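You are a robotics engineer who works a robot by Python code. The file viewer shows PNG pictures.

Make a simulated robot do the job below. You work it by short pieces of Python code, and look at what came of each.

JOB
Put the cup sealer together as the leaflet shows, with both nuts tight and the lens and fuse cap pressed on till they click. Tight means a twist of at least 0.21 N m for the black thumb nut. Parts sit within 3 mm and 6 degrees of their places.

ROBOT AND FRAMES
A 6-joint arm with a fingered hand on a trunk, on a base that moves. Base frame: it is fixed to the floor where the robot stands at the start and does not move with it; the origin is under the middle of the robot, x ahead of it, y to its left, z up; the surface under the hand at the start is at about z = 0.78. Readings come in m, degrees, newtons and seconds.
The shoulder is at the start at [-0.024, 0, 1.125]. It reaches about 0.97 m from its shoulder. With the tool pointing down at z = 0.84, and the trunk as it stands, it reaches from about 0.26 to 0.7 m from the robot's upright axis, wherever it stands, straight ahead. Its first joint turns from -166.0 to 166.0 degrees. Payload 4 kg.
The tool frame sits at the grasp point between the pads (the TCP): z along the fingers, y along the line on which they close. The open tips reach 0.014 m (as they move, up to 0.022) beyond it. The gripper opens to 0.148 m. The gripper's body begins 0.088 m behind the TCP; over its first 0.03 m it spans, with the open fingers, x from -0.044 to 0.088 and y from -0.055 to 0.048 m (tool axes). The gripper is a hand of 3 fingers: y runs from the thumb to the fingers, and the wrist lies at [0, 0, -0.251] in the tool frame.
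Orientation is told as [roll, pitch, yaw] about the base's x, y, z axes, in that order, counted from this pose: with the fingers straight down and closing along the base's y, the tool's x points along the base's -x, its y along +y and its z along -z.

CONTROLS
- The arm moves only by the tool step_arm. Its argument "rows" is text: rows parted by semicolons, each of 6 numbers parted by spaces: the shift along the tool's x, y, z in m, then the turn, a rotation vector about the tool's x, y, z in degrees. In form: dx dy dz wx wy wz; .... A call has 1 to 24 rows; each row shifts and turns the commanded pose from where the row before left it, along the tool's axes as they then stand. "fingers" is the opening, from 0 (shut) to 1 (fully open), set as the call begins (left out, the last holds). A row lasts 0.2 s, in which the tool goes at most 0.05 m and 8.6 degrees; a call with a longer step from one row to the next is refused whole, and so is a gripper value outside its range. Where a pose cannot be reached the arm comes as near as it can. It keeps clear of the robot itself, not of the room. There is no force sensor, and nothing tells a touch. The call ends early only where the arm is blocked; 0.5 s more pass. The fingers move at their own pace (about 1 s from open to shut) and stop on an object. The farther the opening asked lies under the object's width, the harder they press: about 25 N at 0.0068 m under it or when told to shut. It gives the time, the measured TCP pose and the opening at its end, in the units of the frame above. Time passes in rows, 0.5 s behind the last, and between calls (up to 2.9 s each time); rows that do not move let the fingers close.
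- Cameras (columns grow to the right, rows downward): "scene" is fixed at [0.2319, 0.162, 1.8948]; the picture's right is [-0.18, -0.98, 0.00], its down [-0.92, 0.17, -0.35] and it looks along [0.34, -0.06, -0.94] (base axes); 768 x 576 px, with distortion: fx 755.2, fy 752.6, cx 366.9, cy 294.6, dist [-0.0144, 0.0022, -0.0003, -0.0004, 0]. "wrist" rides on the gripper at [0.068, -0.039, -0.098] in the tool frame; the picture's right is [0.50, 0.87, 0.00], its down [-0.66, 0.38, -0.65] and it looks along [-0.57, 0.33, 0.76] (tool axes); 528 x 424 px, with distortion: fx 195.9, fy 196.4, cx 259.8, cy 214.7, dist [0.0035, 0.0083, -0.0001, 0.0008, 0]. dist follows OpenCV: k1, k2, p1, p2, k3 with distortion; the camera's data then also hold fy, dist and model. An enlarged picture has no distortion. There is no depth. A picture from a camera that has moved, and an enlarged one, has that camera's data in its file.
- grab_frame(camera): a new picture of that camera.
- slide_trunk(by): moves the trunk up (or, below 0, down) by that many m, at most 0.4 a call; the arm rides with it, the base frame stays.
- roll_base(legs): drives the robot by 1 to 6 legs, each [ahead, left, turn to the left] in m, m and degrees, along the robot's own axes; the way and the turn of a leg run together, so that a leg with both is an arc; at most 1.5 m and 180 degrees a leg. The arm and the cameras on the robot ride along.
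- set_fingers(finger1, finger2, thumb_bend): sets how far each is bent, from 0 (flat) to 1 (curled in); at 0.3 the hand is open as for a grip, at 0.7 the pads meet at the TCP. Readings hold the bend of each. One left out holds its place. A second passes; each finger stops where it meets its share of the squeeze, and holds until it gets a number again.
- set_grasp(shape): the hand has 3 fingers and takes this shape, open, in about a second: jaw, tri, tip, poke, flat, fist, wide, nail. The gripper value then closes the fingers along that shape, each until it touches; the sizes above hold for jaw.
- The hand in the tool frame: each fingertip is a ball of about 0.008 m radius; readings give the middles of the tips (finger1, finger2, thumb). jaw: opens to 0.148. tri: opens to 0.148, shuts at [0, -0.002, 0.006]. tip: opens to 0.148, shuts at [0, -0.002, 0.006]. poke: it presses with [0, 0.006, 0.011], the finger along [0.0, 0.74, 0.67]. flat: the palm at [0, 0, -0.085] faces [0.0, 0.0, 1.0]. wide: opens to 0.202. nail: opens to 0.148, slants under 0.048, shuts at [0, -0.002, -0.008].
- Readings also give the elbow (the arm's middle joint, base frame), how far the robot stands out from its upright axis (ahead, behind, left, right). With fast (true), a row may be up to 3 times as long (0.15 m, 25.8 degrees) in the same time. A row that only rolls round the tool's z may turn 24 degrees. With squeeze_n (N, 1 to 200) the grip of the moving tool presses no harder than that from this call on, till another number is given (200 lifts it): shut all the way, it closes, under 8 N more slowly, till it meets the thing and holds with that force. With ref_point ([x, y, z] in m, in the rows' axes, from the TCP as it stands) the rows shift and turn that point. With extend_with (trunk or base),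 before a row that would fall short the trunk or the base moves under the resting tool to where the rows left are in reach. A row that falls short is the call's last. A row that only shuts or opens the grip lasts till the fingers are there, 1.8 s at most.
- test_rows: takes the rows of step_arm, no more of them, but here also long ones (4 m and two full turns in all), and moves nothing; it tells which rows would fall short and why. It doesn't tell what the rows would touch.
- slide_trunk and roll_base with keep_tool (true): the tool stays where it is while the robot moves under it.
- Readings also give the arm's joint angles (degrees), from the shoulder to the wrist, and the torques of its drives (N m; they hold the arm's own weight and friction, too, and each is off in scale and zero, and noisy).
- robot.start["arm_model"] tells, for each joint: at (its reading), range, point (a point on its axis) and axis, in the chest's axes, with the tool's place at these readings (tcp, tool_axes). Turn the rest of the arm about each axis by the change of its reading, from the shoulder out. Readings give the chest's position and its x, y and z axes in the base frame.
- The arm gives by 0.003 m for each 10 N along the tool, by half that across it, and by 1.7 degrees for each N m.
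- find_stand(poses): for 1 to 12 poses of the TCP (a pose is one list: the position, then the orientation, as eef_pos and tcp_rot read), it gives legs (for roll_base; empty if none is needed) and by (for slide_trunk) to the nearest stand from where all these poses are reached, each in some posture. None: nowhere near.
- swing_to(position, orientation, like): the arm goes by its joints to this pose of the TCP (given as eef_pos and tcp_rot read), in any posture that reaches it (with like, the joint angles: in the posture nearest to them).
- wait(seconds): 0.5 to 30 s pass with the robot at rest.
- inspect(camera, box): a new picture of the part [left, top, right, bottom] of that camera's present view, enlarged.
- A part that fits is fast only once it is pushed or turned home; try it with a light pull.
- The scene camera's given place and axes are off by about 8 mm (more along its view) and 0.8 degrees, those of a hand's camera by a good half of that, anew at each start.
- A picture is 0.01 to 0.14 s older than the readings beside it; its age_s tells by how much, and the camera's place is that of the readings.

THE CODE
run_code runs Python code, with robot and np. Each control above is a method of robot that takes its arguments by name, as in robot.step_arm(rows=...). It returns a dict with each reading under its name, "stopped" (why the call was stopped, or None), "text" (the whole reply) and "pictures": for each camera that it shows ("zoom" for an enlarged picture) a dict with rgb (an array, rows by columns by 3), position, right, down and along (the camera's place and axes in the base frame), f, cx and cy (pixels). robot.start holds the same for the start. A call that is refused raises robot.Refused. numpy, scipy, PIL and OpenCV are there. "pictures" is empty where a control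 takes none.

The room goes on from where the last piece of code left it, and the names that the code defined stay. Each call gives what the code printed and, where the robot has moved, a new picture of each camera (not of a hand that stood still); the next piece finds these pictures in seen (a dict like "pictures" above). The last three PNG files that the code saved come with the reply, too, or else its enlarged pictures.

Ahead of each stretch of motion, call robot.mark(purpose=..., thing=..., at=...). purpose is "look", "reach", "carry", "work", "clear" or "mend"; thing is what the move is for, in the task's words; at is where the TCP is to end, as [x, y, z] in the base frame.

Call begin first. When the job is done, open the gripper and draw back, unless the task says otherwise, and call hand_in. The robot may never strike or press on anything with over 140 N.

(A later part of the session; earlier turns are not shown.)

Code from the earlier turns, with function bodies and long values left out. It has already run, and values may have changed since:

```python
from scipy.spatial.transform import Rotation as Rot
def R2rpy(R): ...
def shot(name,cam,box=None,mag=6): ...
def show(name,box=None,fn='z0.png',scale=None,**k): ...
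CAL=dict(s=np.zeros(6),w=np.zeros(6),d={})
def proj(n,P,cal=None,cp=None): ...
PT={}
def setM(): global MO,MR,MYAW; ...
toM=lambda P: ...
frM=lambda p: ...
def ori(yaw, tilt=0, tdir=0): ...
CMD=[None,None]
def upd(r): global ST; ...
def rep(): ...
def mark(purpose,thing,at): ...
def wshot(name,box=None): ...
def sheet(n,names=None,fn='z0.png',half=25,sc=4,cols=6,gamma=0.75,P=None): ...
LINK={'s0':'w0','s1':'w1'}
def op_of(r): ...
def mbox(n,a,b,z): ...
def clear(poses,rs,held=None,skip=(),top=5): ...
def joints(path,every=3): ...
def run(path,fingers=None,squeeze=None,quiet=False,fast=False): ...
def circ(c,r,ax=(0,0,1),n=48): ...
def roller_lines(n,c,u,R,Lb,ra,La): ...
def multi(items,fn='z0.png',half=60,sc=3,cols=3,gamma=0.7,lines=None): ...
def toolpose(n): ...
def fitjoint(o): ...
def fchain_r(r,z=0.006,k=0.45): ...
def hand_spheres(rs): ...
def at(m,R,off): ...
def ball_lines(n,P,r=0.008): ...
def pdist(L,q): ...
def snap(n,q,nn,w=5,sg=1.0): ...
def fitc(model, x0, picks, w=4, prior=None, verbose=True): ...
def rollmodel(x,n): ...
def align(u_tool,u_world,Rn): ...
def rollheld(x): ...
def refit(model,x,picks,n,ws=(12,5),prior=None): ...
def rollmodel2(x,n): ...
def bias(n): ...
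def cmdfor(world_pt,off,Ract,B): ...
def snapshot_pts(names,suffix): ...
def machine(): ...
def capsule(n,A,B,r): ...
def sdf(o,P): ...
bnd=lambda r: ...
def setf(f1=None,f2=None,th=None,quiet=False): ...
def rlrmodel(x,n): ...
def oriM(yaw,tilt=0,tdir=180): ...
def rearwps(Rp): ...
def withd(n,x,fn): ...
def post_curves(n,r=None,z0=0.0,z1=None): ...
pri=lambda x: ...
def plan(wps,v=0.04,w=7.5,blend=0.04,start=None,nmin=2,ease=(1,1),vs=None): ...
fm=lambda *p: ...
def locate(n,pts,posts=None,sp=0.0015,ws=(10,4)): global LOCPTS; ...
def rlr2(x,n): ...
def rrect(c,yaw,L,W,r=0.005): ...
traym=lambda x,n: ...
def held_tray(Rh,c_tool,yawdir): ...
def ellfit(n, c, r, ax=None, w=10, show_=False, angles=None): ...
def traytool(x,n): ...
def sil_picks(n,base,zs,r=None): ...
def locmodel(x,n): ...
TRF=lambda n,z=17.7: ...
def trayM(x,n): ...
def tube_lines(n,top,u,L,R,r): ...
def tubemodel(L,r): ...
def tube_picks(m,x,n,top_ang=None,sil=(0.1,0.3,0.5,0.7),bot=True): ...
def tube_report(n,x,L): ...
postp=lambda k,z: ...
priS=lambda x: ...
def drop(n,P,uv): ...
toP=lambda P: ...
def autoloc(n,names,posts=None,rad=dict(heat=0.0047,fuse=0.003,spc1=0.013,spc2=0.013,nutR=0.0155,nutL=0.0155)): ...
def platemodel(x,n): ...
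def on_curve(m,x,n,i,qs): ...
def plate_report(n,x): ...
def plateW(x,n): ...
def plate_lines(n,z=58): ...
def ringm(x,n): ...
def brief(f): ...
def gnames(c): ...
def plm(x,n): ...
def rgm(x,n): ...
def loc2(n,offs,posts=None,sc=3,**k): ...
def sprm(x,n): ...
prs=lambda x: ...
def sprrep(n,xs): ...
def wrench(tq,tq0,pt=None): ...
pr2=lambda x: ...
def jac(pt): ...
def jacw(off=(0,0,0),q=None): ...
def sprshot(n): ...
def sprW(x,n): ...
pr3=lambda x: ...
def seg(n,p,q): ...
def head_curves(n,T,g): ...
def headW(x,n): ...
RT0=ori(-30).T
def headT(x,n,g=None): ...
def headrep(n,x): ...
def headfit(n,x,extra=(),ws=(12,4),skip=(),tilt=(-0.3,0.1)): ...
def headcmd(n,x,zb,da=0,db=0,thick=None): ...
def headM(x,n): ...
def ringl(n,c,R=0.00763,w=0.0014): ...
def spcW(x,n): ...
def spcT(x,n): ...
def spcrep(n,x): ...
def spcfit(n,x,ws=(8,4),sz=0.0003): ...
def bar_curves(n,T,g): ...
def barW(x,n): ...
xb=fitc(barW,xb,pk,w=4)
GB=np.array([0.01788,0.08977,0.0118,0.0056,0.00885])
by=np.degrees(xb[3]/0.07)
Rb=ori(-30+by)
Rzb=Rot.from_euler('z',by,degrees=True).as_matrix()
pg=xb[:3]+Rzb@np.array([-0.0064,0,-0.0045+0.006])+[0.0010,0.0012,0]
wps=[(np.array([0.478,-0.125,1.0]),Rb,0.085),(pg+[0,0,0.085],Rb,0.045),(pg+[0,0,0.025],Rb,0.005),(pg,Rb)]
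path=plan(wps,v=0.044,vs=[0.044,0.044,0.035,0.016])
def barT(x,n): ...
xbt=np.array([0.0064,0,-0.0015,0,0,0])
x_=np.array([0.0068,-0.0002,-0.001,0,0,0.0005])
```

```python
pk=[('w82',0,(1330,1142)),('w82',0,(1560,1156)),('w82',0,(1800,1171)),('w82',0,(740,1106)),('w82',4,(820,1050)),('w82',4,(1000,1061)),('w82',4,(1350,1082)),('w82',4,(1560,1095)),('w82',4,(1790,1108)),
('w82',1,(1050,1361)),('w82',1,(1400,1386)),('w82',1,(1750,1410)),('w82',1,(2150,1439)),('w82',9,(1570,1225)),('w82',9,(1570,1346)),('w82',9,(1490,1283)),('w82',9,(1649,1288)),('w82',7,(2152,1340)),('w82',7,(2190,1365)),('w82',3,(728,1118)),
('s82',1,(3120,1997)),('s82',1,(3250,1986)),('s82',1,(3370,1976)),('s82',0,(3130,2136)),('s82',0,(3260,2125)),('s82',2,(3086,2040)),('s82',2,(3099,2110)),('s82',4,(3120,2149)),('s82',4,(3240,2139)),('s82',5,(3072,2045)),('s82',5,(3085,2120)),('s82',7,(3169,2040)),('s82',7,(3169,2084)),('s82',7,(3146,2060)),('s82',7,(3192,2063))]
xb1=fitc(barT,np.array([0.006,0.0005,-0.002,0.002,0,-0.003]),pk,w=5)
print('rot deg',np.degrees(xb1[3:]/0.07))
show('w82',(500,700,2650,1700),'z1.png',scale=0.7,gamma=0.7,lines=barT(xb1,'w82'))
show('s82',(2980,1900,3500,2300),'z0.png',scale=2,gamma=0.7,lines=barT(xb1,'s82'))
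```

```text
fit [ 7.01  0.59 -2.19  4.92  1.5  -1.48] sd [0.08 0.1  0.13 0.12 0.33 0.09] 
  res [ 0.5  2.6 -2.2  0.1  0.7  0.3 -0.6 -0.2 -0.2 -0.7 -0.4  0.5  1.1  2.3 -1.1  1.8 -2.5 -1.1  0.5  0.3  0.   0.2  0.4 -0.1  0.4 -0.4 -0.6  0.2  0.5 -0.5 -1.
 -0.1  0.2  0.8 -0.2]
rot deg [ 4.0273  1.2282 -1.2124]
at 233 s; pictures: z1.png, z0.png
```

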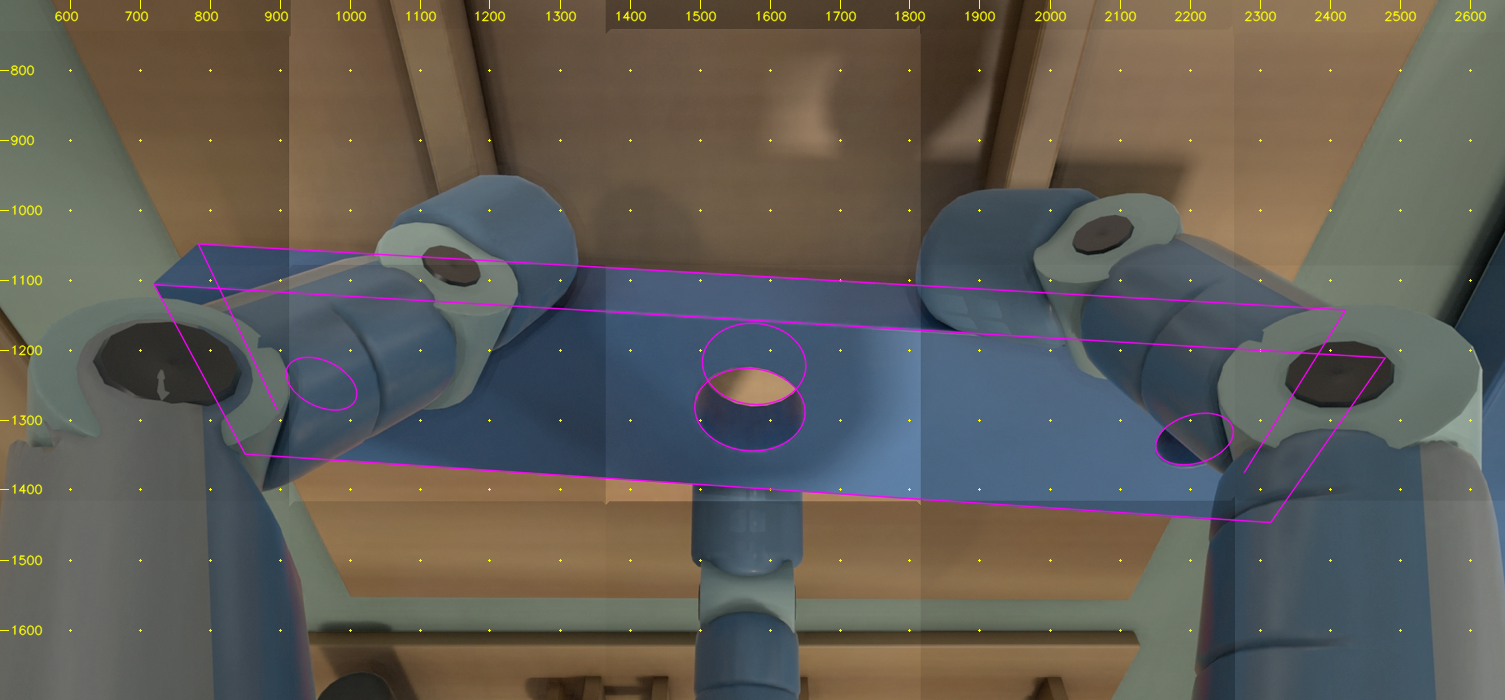

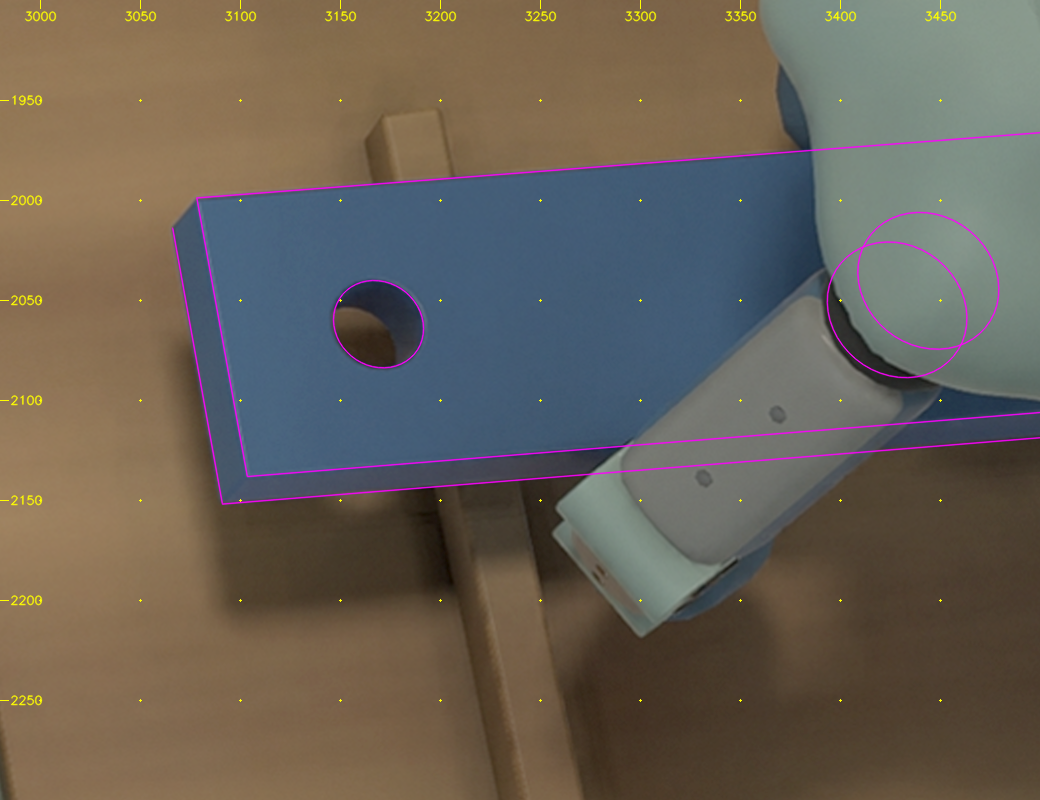

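```python
upd(robot.wait(seconds=1.0)); rep()
wshot('w83',box=(70,60,460,300))
def barfit(n,x,ws=(10,4),prior=None,holes=False):
    M_=barT(x,n); pk=[]
    def along(i,ts): 
        for t in ts: pk.append((i,tuple(M_[i][0]*(1-t)+M_[i][-1]*t)))
    along(0,(0.012,0.36,0.42,0.5,0.58,0.62)); along(4,(0.02,0.06,0.12,0.36,0.42,0.5,0.58,0.62)); along(1,(0.14,0.22,0.3,0.38,0.62,0.7,0.8,0.9))
    pk+=[(9,tuple(M_[9][j])) for j in range(0,48,3)]
    return refit(barT,x,pk,n,ws=ws,prior=prior)[0]
pr_=lambda x0: (lambda x: np.r_[(x[4]-x0[4])/0.0005,(x[2]-x0[2])/0.0005])
xa=barfit('w82',xb1,prior=pr_(xb1)); xb2=barfit('w83',xb1,prior=pr_(xb1))
show('w83',(500,700,2650,1700),'z1.png',scale=0.7,gamma=0.7,lines=barT(xb1,'w83'))
```

```text
t=234.4 p=[ 0.474  -0.2083  0.8369] rot=[-0.1, -0.1, -33.3] gap=0.0498 bend=[0.55, 0.57, 0.56] stop=None
   err mm=[-1.3 -0.6 -0.2] deg=[-0.14 -0.03  0.04]
   q=[26.5, 35.0, 0.0, 111.7, 7.5, 26.5, -89.6] tq=[1.42, -20.04, -0.41, -4.41, -0.07, -0.09, -0.22]
   tips=[[0.0313, 0.0186, 0.006], [-0.0259, 0.0164, 0.0102], [0.0005, -0.0378, 0.0069]] chest=[0.0275, -0.0013, 1.1299]
w83 mount as told [ 0.0689 -0.0399 -0.0959] [-0.05 -0.06 -0.  ]
fit [ 7.01  0.41 -2.29  5.61  1.37 -0.95] sd [0.16 0.05 0.21 0.26 0.25 0.21] 
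  res [ 0.4  2.1  2.9  3.1 -1.6 -1.6 -0.  -0.3 -0.8 -0.3 -0.3  0.2  0.2  0.7  0.4  0.2  0.2  0.2  0.7  0.5  0.5  0.5 -0.7 -0.3  1.3  1.5  1.3 -0.2 -0.7  0.5  0.8
 -0.9 -0.6 -0.6 -0.9 -0.6 -0.2  0.  -0.3 -0.2]
fit [ 6.97  0.41 -2.24  5.68  1.41 -0.88] sd [0.16 0.05 0.21 0.27 0.25 0.21] 
  res [ 0.6  2.4  2.6  3.4 -1.6 -1.6 -0.2 -0.2 -1.  -0.2 -0.2  0.3  0.3  0.5  0.4  0.2  0.2  0.3  0.6  0.6  0.6  0.4 -0.8 -0.4  1.1  1.6  1.3 -0.2 -0.8  0.6  0.5
 -0.4 -1.4 -0.6 -1.  -0.7  0.1 -0.1 -0.2 -0.1]
at 234 s; pictures: scene, wrist, z1.png
```

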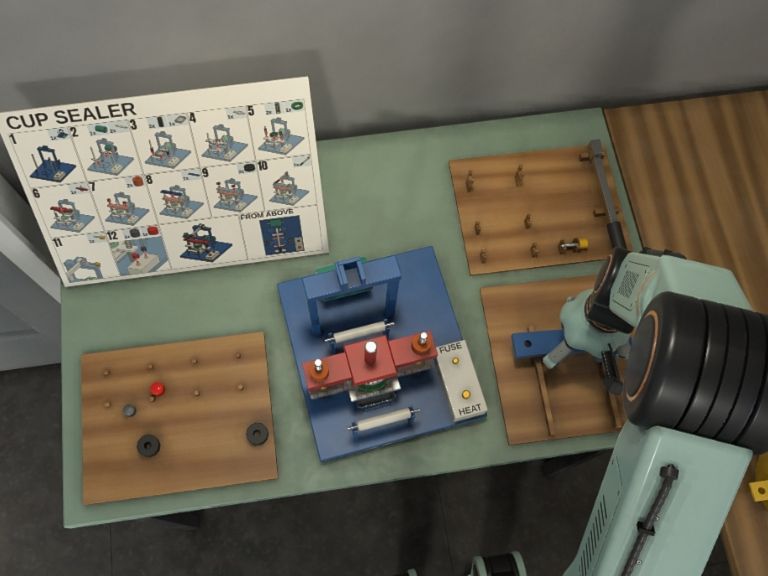

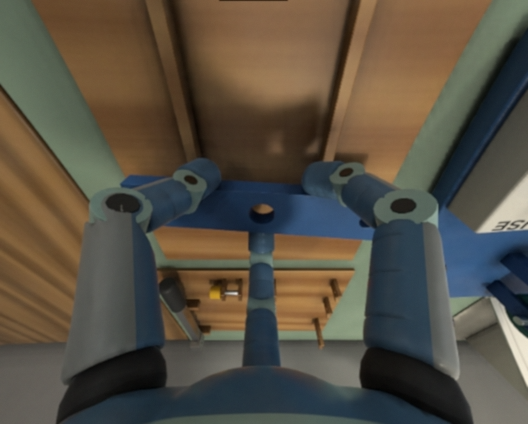

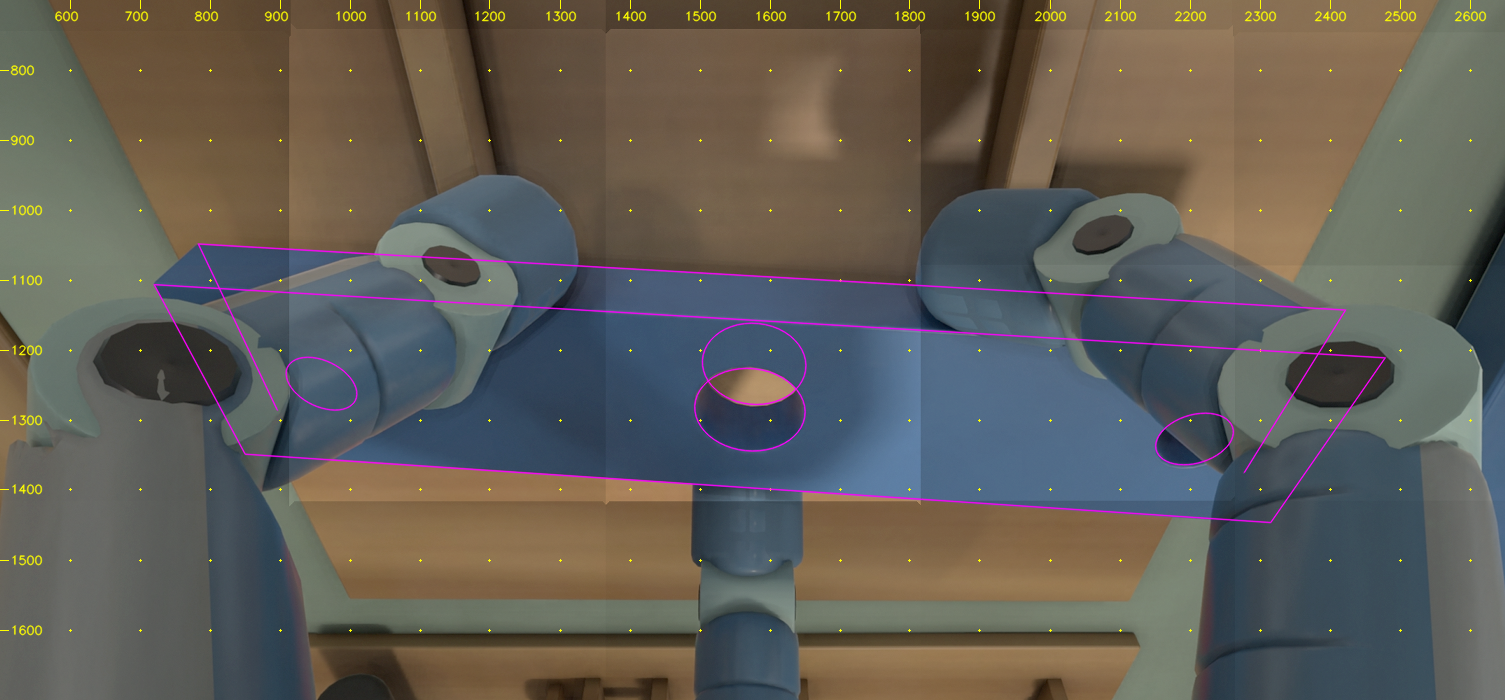

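```python
xb3=np.array([0.0070,0.0005,-0.0022,0.0051,0.0014,-0.0013])
def barcmd(x,zb,B_,da=0,db=0):
    Rx=RT0@Rot.from_rotvec(x[3:6]/0.07).as_matrix(); Ract=MR@Rx.T
    off=RT0@x[:3]+Rx@np.array([0,0,-GB[2]])
    return cmdfor(fm(da,db,zb),off,Ract,B_)
B0=(np.array([-0.0017,-0.0006,0.0007]),np.eye(3))
pe,Re=barcmd(xb3,195.5,B0); print(pe,R2rpy(Re))
Rx=RT0@Rot.from_rotvec(xb3[3:6]/0.07).as_matrix()
heldB=np.array([np.r_[RT0@xb3[:3]+Rx@np.array([a,b,-0.006]),0.006] for a in(-0.012,0.012) for b in np.linspace(-0.084,0.084,15)])
wps=[(CMD[0]+[0,0.005,0.13],Rb,0.06),(np.array([0.476,-0.10,1.04]),Re,0.06),(pe+[0,0,0.030],Re,0.02),(pe,Re)]
path=plan(wps,v=0.034,vs=[0.03,0.034,0.034,0.014])
print(len(path)); clear(path,0.036,held=heldB,top=6); joints(path)
clear([barcmd(xb3,z,B0) for z in (180,160,144.5)],0.036,top=6)
```

```text
[0.4771 0.0987 1.0088] [ -3.0735  -3.0497 -24.1545]
17
clear: [('plunger', np.float64(7.3), 'held', 16), ('postR', np.float64(19.7), 'held', 16), ('postL', np.float64(19.7), 'held', 16), ('clevis', np.float64(30.5), 'f21', 16), ('beam', np.float64(42.9), 'f22', 16), ('table', np.float64(44.4), 'held', 0)]
17 rows; q end [-17.  11. 115.  -9.  46. -43.] min [-17.   6. 112.  -9.  28. -89.] max [ 26.  33. 117.   7.  51. -43.] maxstep [5. 4. 1. 2. 4. 5.] err 0.0
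clear: [('plunger', np.float64(14.8), 'f22', 1), ('headB', np.float64(16.9), 'f12', 2), ('headW', np.float64(17.4), 'f12', 2), ('clevis', np.float64(20.3), 'f20', 2), ('spcLm', np.float64(23.5), 'f12', 2), ('beam', np.float64(23.7), 'f21', 2)]
at 234 s; pictures: none, as the robot has not moved
```

```python
run(path)
wshot('w84'); shot('s84','scene',box=(250,290,470,440)); LINK['s84']='w84'
sheet('w84',['nutR','nutL','fuse','heat','lens','postL','postR','bsnl','fcap','peg2'],'z0.png',half=50,sc=3,cols=5)
show('w84',(500,700,2650,1700),'z1.png',scale=0.7,gamma=0.7,lines=barT(xb3,'w84'))
show('s84',(1750,1950,2350,2400),'z2.png',scale=2,gamma=0.7,lines=barT(xb3,'s84'))
```

```text
t=238.3 p=[0.4747 0.0984 1.0087] rot=[-3.0, -3.2, -24.3] gap=0.0493 bend=[0.55, 0.57, 0.56] stop=None
   err mm=[-2.4 -0.3 -0.1] deg=[ 0.01 -0.17 -0.14]
   q=[-16.6, 10.6, 0.0, 115.9, -9.2, 46.1, -42.8] tq=[-0.53, -14.9, -0.25, -6.19, -0.22, -0.19, -0.2]
   tips=[[0.0313, 0.0186, 0.006], [-0.0259, 0.0164, 0.0102], [0.0005, -0.0378, 0.0069]] chest=[0.0275, -0.0012, 1.1299]
w84 mount as told [ 0.0685 -0.0397 -0.0973] [ 0.07 -0.1   0.01]
at 238 s; pictures: scene, wrist, z0.png, z1.png, z2.png
```

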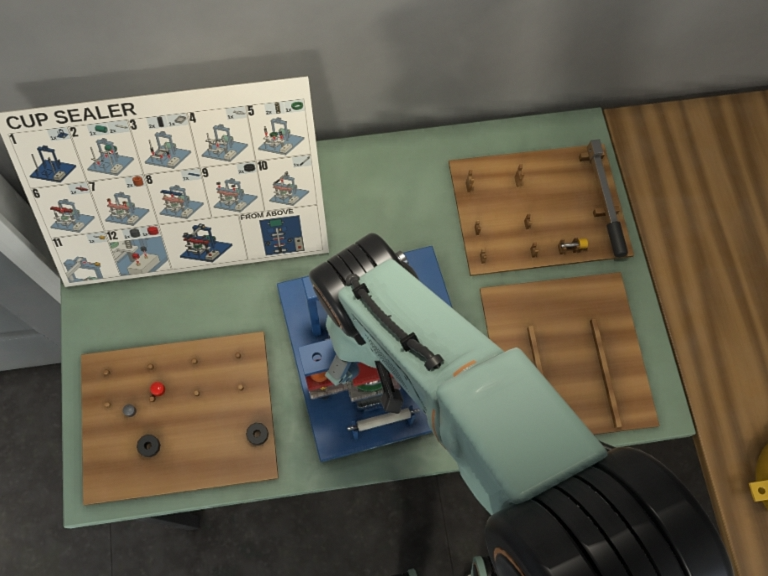

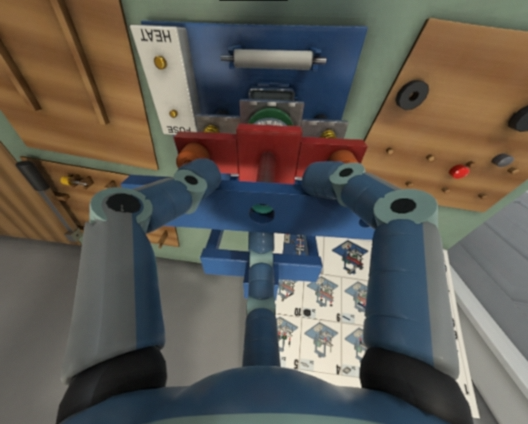

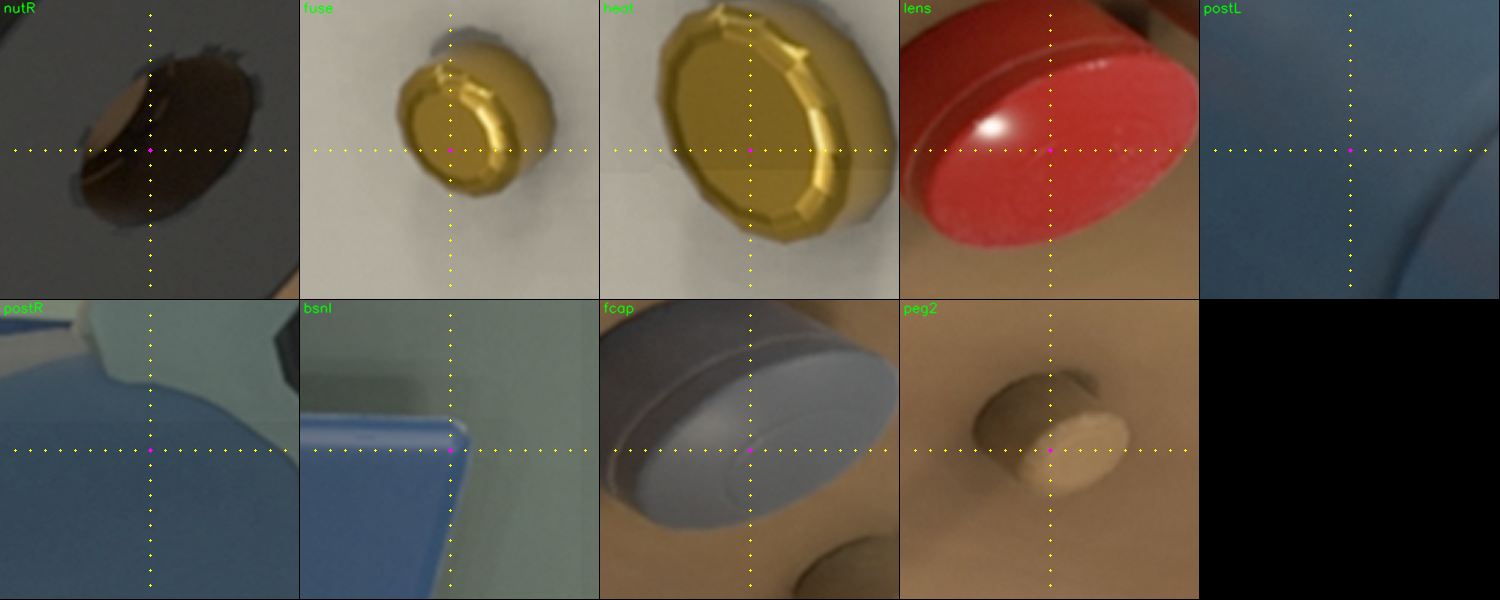

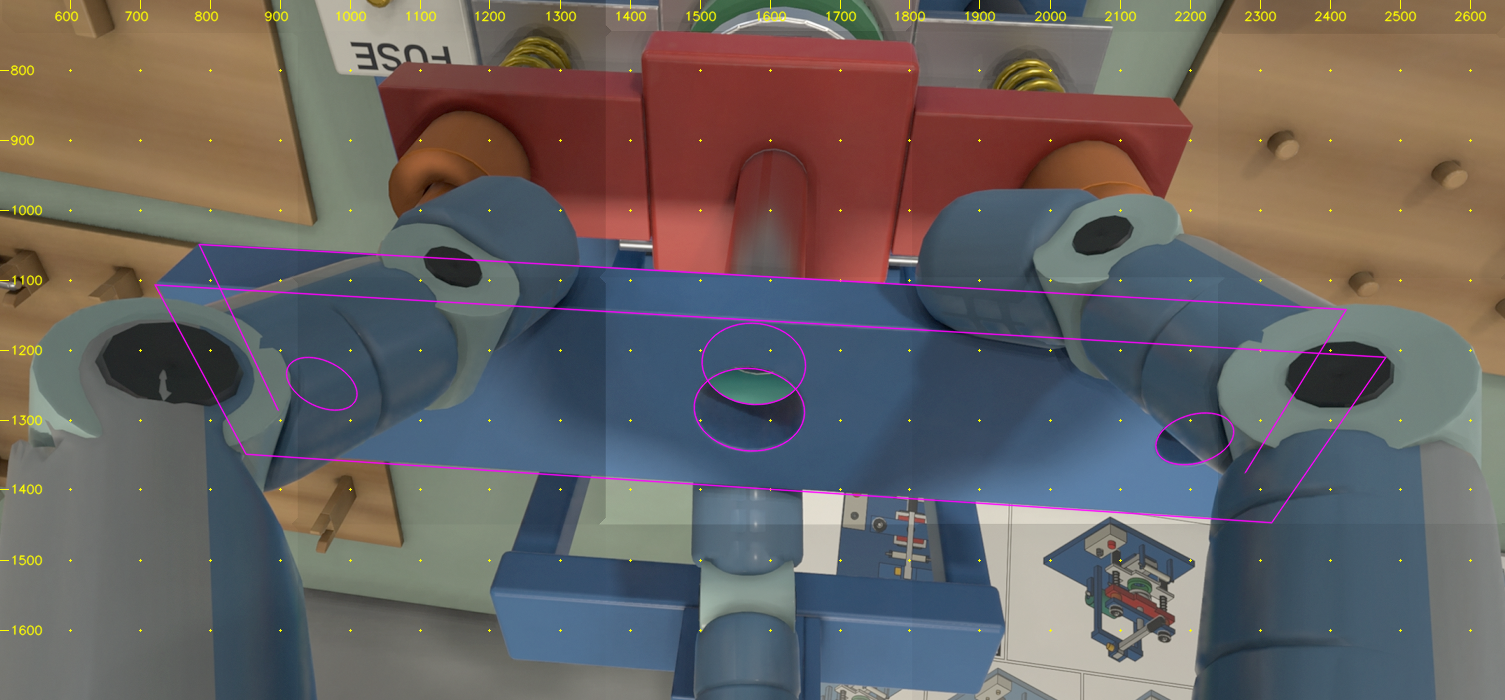

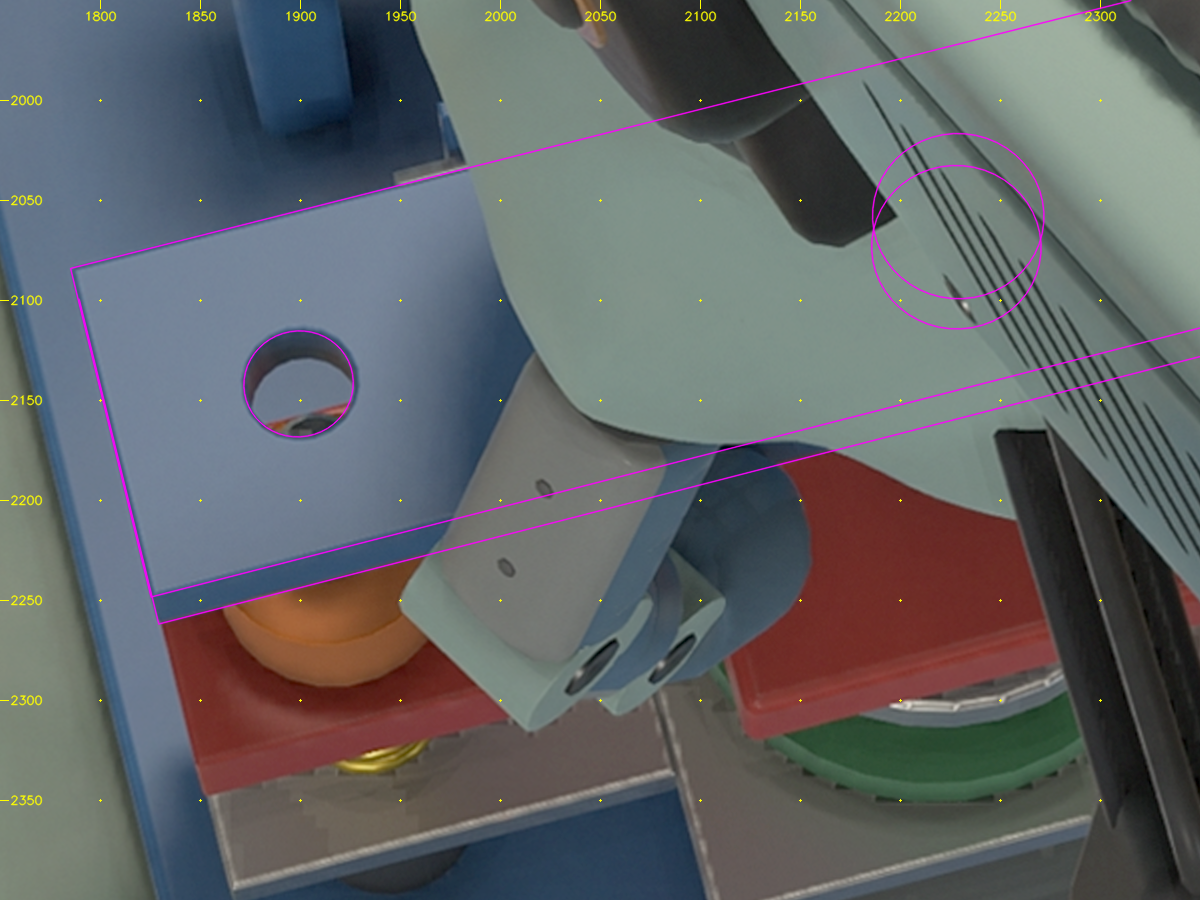

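```python
def beamm(x,n):
    a0,a1,b0,b1,z0,z1=x[:6]
    F=lambda a,b,z: frM(np.array([a,b,z]))
    return [seg(n,F(a0,b0,z0),F(a0,b1,z0)),seg(n,F(a1,b0,z1),F(a1,b1,z1)),seg(n,F(a0,b0,z1),F(a1,b0,z1)),seg(n,F(a0,b1,z1),F(a1,b1,z1)),seg(n,F(a0,b0,z0),F(a0,b0,z1)),seg(n,F(a0,b1,z0),F(a0,b1,z1))]
BEAM_T={0:(0.06,0.15,0.25,0.33,0.67,0.75,0.85,0.94),1:(0.06,0.15,0.25,0.3,0.7,0.75,0.85,0.94),2:(0.25,0.5,0.75),3:(0.25,0.5,0.75),4:(0.4,0.6),5:(0.4,0.6)}
def picks_on(M_,T,base=0):
    return [(base+i,tuple(M_[i][0]*(1-t)+M_[i][-1]*t)) for i,ts in T.items() for t in ts]
xbm=np.array([0.083,0.113,-0.0635,0.0635,0.175,0.187])
for it in range(2):
    pk=[(n,i,q) for n in ('w63','w64','w65','w68') for i,q in picks_on(beamm(xbm,n),BEAM_T)]
    xbm=fitc(beamm,xbm,pk,w=5 if it==0 else 3,prior=lambda x:np.r_[(x[5]-0.187)/0.0003,(x[4]-0.175)/0.0005],verbose=it==1)
HEAD_T={0:(0.04,0.12,0.2,0.28,0.72,0.8,0.88,0.96),4:(0.04,0.12,0.2,0.27,0.73,0.8,0.88,0.96),2:(0.1,0.25),3:(0.1,0.25),15:(0.1,0.5,0.9)}
xhm=np.array([0.0006,0.0006,0.1243,0,0,0.0002])
for it in range(2):
    pk=[(n,i,q) for n in ('w68','w71','w76','w77') for i,q in picks_on(headM(xhm,n),HEAD_T)]
    pk+=[('s68',i,q) for i,q in picks_on(headM(xhm,'s68'),{0:(0.8,0.88,0.96),1:(0.8,0.88,0.96),2:(0.2,0.5,0.8),4:(0.75,0.85,0.96)})]
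    xhm=fitc(headM,xhm,pk,w=4 if it==0 else 3,prior=lambda x:np.r_[x[3]/0.0003,x[4]/0.0003],verbose=it==1)
def locate3(n,offs,sc=3,ws=(8,3),beam=True,head=True,extra=None,sp=0.0015,postz=None):
    pts=[(PT[a],tuple(np.round(proj(n,PT[a])).ravel()+np.array(d)/sc)) for a,d in offs.items()]
    locate(n,pts,posts=postz)
    def mdl(x,n_):
        def f():
            o=beamm(xbm,n_)+headM(xhm,n_)
            for P_,_ in pts: 
                uv=np.ravel(proj(n_,P_)); o+=[np.array([uv+[0,-30],uv+[0,30]]),np.array([uv+[-30,0],uv+[30,0]])]
            return o
        return withd(n_,x,f)
    x=np.array(CAL['d'][n],float)
    for w in ws:
        M_=mdl(x,n); pk=[]
        for i,q in (picks_on(M_,BEAM_T) if beam else [])+(picks_on(M_[6:],HEAD_T,6) if head else []):
            _,F,nn=pdist(M_[i],np.array(q,float)); pk.append((n,i,snap(n,F,nn,w)))
        for j,(P_,uv) in enumerate(pts): pk+=[(n,24+2*j,uv),(n,25+2*j,uv)]
        x=fitc(mdl,x,pk,w=0,prior=lambda x:np.r_[x[:3]/sp,x[3:6]/np.radians(0.15)],verbose=(w==ws[-1]))
    CAL['d'][n]=x; B_=bias(n); print('bias',(B_[0]*1e3).round(2),np.degrees(Rot.from_matrix(B_[1]).as_rotvec()).round(2))
locate3('w84',dict(nutR=(17,-10),fuse=(1,-16),heat=(-5,-21),lens=(13,0)))
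```

```text
fit [ 82.15 112.95 -63.35  63.21 174.84 187.44] sd [0.38 0.45 0.15 0.16 0.34 0.31] 
  res [-1.5 -0.  -0.   0.2  0.5  1.   0.5 -0.3 -0.3 -0.5 -0.3 -0.3 -0.3 -0.  -0.5  1.   0.5  0.5  0.5 -0.9 -0.4 -0.4  0.4  0.4 -0.3 -0.8 -2.  -0.8 -0.5 -0.5  0.2
 -0.  -0.3 -1.3 -0.8 -0.8 -1.  -0.8 -1.3 -0.5 -0.5  0.7 -0.2 -0.2 -0.2  0.1 -0.1  0.4  0.2  0.2 -0.  -0.3 -1.5 -0.3 -0.  -0.   0.7  0.2  1.2 -0.8  0.5  0.8
  0.8  1.  -0.2 -0.7  0.   0.  -0.5 -0.5  1.   0.3  0.6  0.1 -0.3 -0.3  0.2  0.2 -1.   0.2  0.5  0.5  1.5  1.2  1.7 -0.3  1.   1.3  1.3  1.3  0.3 -0.5  0.3
  0.3  0.   0.  -0.2  0.1  0.4 -0.9 -0.3 -0.3  0.5  0.5  1.5 -0.3]
fit [  0.65   0.62 124.54  -0.12  -0.02  -0.05] sd [0.04 0.07 0.08 0.1  0.19 0.04] 
  res [ 0.2  0.1 -0.1 -2.4 -0.1  0.2  0.1  0.1  1.   1.   0.7  1.2  1.1  0.3  1.3  1.2 -0.3 -0.3  0.2  0.2  0.6  1.6  1.3 -1.3 -1.4 -1.4 -1.7  1.7  2.6  2.6  2.6
  0.3 -3.  -3.  -1.1  0.3  0.5 -0.3  0.7 -0.4 -0.4 -0.3 -0.3  0.1  0.1 -0.2 -3.1  2.6  2.3  1.8 -1.8 -1.9 -1.9 -1.9 -0.5 -0.8 -0.5 -0.8 -1.2 -0.5 -0.5 -0.3
  0.3  0.2  0.9  1.1 -0.4 -0.7 -0.5  2.7  2.9  2.3  1.8 -1.9 -1.9 -1.9 -1.5  0.  -3.   0.2 -0.3 -1.   0.2 -0.  -0.1 -0.2 -0.2  0.9  0.9  0.9  0.3  0.8  1.3
  1.   1.   0.1 -2.9  0.  -1.1 -1.1 -1.1  0.1 -0.2  0.1 -0.4 -0.1]
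fit [ 0.84  0.06 -0.59 -1.36 -0.56  1.27  4.95] sd [0.44 0.47 0.3  1.62 2.3  0.58 0.05] 
  res [ 0.   0.  -0.9  0.3  0.7 -0.1 -0.  -0.3  0.6  0.  -0.4 -0.5 -0.2  0.5  0. ]
bias vs cmd [-1.58 -0.23 -0.65] [-0.07 -0.2  -0.07]
fit [ 0.2  -0.09 -0.47 -1.2  -3.82  1.57] sd [0.08 0.08 0.07 0.51 0.73 0.42] 
  res [-1.7 -0.7 -0.4 -0.5 -0.2  0.   0.  -1.   0.9  0.1 -0.1 -0.4 -0.2  0.1  0.3  0.3 -0.1  0.9  0.9 -3.4 -0.1  0.6  0.1  0.4 -0.4 -0.4  0.1  1.1  2.1  2.6  1.6
  1.3  0.8  0.8 -0.1 -0.4 -1.4 -0.1 -0.4 -3.2 -0.7 -0.4  0.5  0.2 -0.9 -0.9  0.1  0.1 -0.4  0.5 -0.2 -0.1 -0.4  1.4 -0.3 -0.7  0.7  0.1 -0.1 -0.3 -0.5 -1.5
  0.6]
bias [-2.22 -0.38 -0.54] [-0.06 -0.39 -0.05]
at 238 s; pictures: none, as the robot has not moved
```

```python
def barfit2(n,x,sn=None,ws=(6,3),prior=None,ring=True,st={0:(0.8,0.88,0.96),1:(0.8,0.88,0.96),2:(0.2,0.5,0.8),4:(0.82,0.88,0.96)},shole=True):
    for w in ws:
        M_=barT(x,n)
        pk=[(n,i,q) for i,q in picks_on(M_,{0:(0.012,0.4,0.5,0.58),4:(0.02,0.06,0.12,0.36,0.42,0.5,0.58,0.62),1:(0.14,0.22,0.3,0.38,0.62,0.7,0.8,0.9),3:(0.04,)})]
        if ring: pk+=[(n,9,tuple(M_[9][j])) for j in range(0,48,3)]
        pk+=[(n,6,tuple(M_[6][0]*0.98+M_[6][-1]*0.02))][:0]
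        if sn:
            S_=barT(x,sn); pk+=[(sn,i,q) for i,q in picks_on(S_,st)]
            if shole: pk+=[(sn,7,tuple(S_[7][j])) for j in range(0,48,4)]
        x=fitc(barT,x,pk,w=w,prior=prior,verbose=(w==ws[-1]))
    return x
def barrep(n,x):
    tp,tR=toolpose(n); Rx=RT0@Rot.from_rotvec(x[3:6]/0.07).as_matrix()
    T=lambda a,b,z: toM(tp+tR@(RT0@x[:3]+Rx@np.array([a,b,z])))*1e3
    print('L bot',T(0,0.07,-GB[2]).round(2),'C bot',T(0,0,-GB[2]).round(2),'R bot',T(0,-0.07,-GB[2]).round(2),'rot',np.degrees(Rot.from_matrix(MR.T@tR@Rx).as_rotvec()).round(2))
xb4=barfit2('w84',xb3,'s84'); barrep('w84',xb4)
xb5=barfit2('w84',xb3,None); barrep('w84',xb5)
show('w84',(650,950,1100,1250),'z0.png',scale=2.5,gamma=0.6,lines=barT(xb4,'w84'))
show('w84',(1400,850,1800,1450),'z1.png',scale=2,gamma=0.6,lines=barT(xb4,'w84')+headM(xhm,'w84')[9:13])
```

```text
fit [ 7.25  0.42 -2.72  5.24  2.22 -1.32] sd [0.08 0.05 0.12 0.13 0.29 0.09] 
  res [-2.6  2.5  2.3  2.6  0.2  0.2  0.2 -0.7  0.5  0.   0.6  0.8  0.5  0.3  0.8  0.4  0.2  0.8  0.3  0.4  0.4 -0.2 -0.7  2.4  0.5  1.   0.8 -0.3 -0.8 -0.1 -2.5
 -2.4 -1.7 -1.7 -1.5 -1.2 -0.3  0.3  0.6  0.3  1.5 -1.8 -2.3  1.3  1.3  1.3  3.  -0.5 -0.   1.2  2.7  2.7  2.5  2.   2.5  1.8  1.3  0.5  0.3  0.5  1.2]
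L bot [ -0.16  70.15 193.82] C bot [ -0.28   0.15 193.8 ] R bot [ -0.39 -69.85 193.78] rot [ 0.02  0.29 -0.09]
fit [ 7.49  0.47 -3.03  4.81  1.89 -1.69] sd [0.2  0.06 0.26 0.29 0.33 0.25] 
  res [-2.7  2.8  2.6  2.7  0.5  0.5  0.3  0.5  0.2 -0.5  0.1 -1.9  0.5 -0.1  0.5  0.3  0.3  1.1  0.7  0.8  0.5 -0.2 -1.   1.8  0.2  0.7  0.6  0.  -0.2  0.5 -2.2
 -2.2 -1.7 -1.5 -1.5 -1.  -0.3]
L bot [  0.5   70.11 193.09] C bot [  0.03   0.11 193.49] R bot [ -0.44 -69.89 193.9 ] rot [-0.33  0.01 -0.39]
at 238 s; pictures: z0.png, z1.png
```

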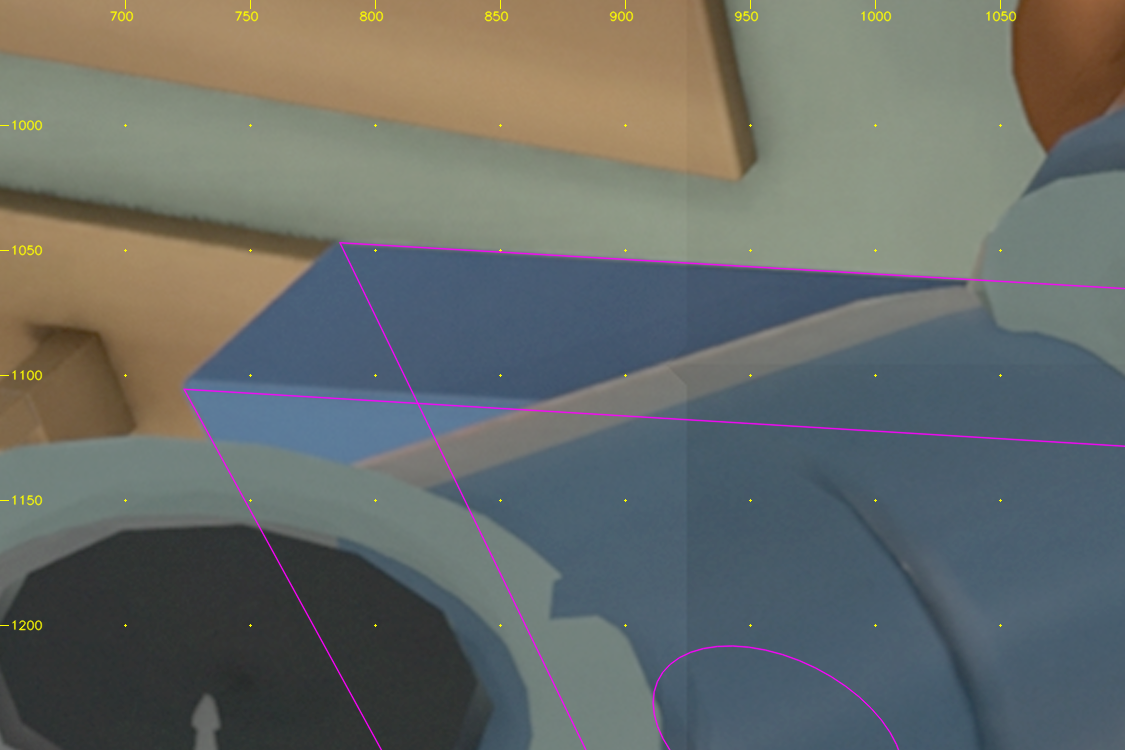

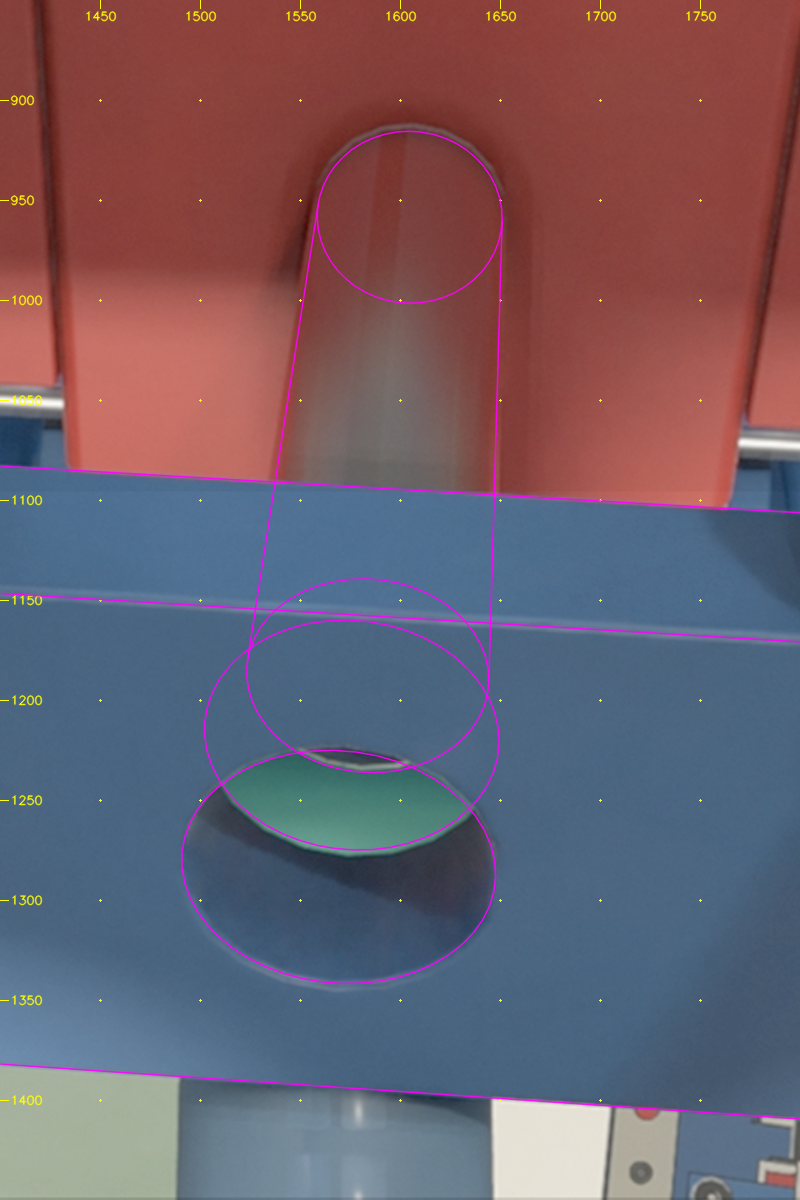

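```python
c0=CMD[0].copy(); Rn=CMD[1].copy(); d_=MR@np.array([0.0004,0.0001,0])
run(plan([(c0+d_+[0,0,-0.009],Rn,0.001),(c0+d_+[0,0,-0.015],Rn,0.001),(c0+d_+[0,0,-0.0225],Rn)],v=0.004,vs=[0.004,0.006,0.003]))
wshot('w85'); shot('s85','scene',box=(280,320,400,410)); LINK['s85']='w85'
sheet('w85',['nutR','fuse','heat','lens'],'z0.png',half=50,sc=3,cols=5)
show('w85',(500,700,2650,1700),'z1.png',scale=0.7,gamma=0.7,lines=barT(xb4,'w85'))
```

```text
t=240.1 p=[0.4766 0.0986 0.9853] rot=[-3.1, -3.4, -24.1] gap=0.0494 bend=[0.55, 0.57, 0.56] stop=None
   err mm=[-0.9 -0.2 -1. ] deg=[-0.17 -0.31  0.05]
   q=[-16.4, 12.9, 0.0, 117.1, -9.7, 42.6, -42.2] tq=[-0.03, -15.4, -0.39, -5.81, -0.18, -0.11, -0.22]
   tips=[[0.0313, 0.0186, 0.006], [-0.0259, 0.0164, 0.0102], [0.0005, -0.0378, 0.0069]] chest=[0.0275, -0.0012, 1.1299]
w85 mount as told [ 0.0698 -0.0398 -0.0986] [-0.13  0.19  0.15]
at 240 s; pictures: scene, wrist, z0.png, z1.png
```

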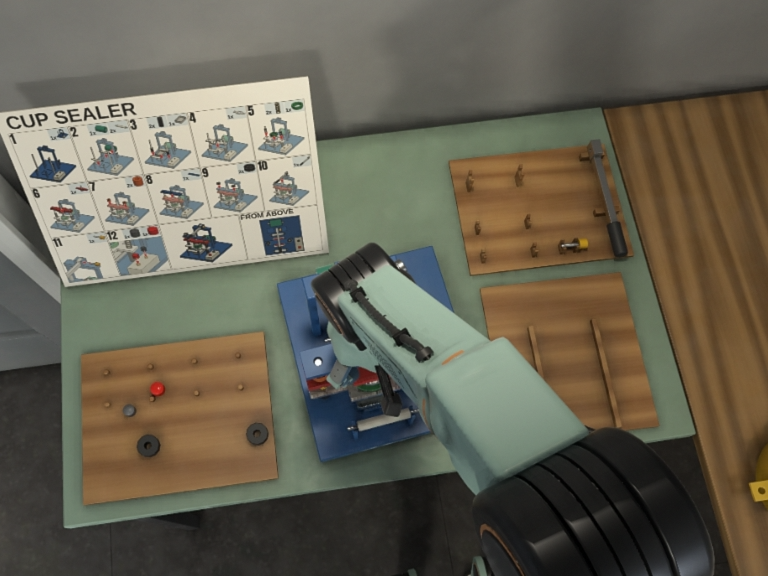

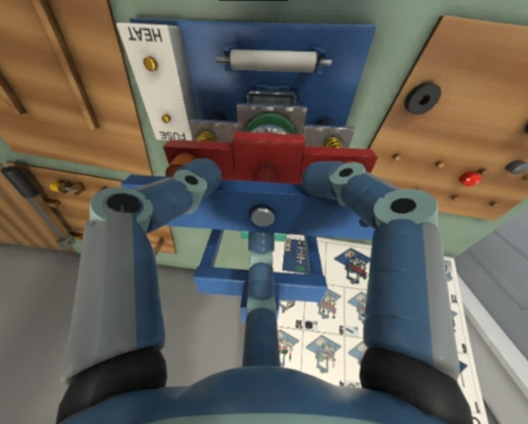

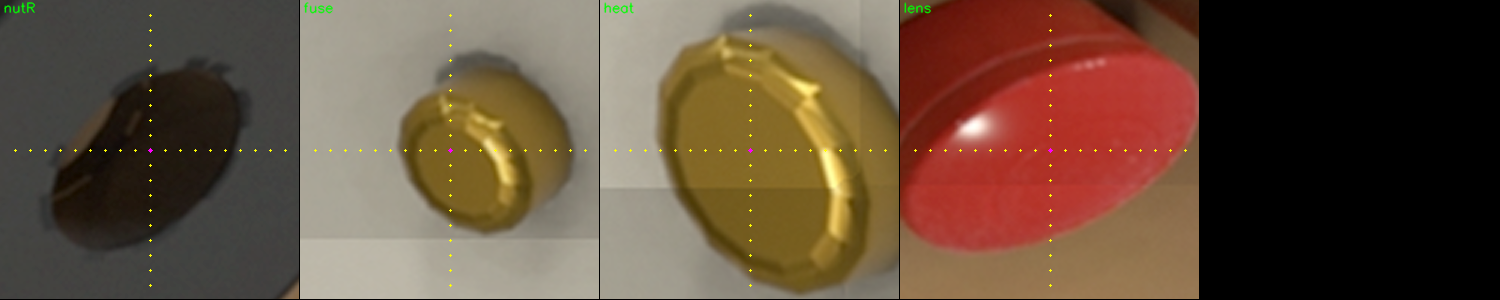

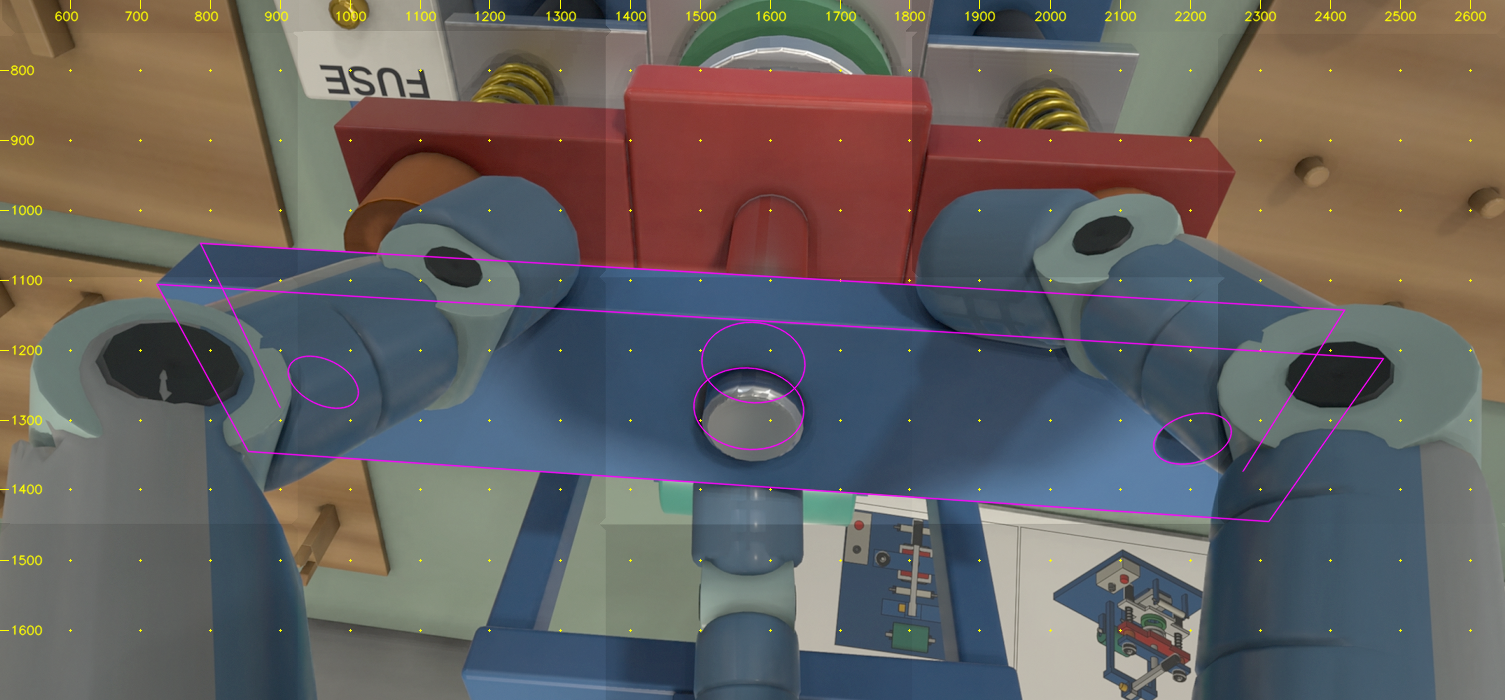

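```python
locate3('w85',dict(nutR=(-4,10),fuse=(5,18),heat=(4,19),lens=(-1,2)))
xb6=barfit2('w85',xb4,'s85',ring=False,shole=False,prior=lambda x:(x-xb4)/0.0003); barrep('w85',xb6)
show('s85',(1800,2090,2050,2300),'z2.png',scale=4.5,gamma=0.7,lines=barT(xb6,'s85')[:9]+[proj('s85',circ(PT['postL'],0.004))])
```

```text
fit [-0.75 -0.38 -0.13  1.    0.02 -1.3   4.95] sd [0.39 0.42 0.26 1.52 2.26 0.55 0.05] 
  res [ 0.   0.  -0.3 -0.4  0.2  0.2  0.1  0.1 -0.5 -0.3 -0.1  0.4  0.  -0.5  0. ]
bias vs cmd [-1.65 -0.61 -1.1 ] [-0.11 -0.31 -0.02]
fit [-1.07 -0.76 -0.04  2.14 -1.8  -1.21] sd [0.06 0.07 0.06 0.48 0.63 0.4 ] 
  res [-2.1 -0.9 -0.6 -0.6 -0.4 -0.5  0.  -1.5  0.4  0.4  0.7  0.4  0.4 -0.2  1.1  1.1  0.2  0.2  0.2  0.6 -1.4  0.4 -0.7 -0.5 -0.6 -0.6 -0.2  0.5  1.2  2.7  2.6
  0.9  0.6  0.6  0.  -0.2 -1.  -0.5 -0.6 -1.3 -0.4 -0.4  1.1  0.8 -0.6 -0.6 -0.5  0.7 -0.6  0.3  0.1  0.7 -0.   1.2 -0.8 -0.9  0.9 -0.7 -0.5 -0.   0.8 -0.7
 -0.5]
bias [-1.98 -0.99 -1.01] [-0.04 -0.41 -0.02]
fit [ 7.21  0.41 -2.61  5.38  2.48 -1.23] sd [0.09 0.17 0.14 0.13 0.26 0.1 ] 
  res [-3.   1.5  1.5  1.5 -0.   0.2 -0.  -0.3 -0.5 -1.  -0.8  0.3  0.3  0.3  0.5  0.3 -0.2  0.3 -0.2 -0.2 -0.4  2.   0.5  0.5 -1.8 -1.7 -2.  -3.   1.   1.3  1.
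 -0.5 -0.5 -0.1 -0.   0.4  0.4  0.9  0.3]
L bot [  0.21  69.66 171.11] C bot [  0.22  -0.34 170.94] R bot [  0.24 -70.34 170.77] rot [0.14 0.48 0.01]
at 240 s; pictures: z2.png
```

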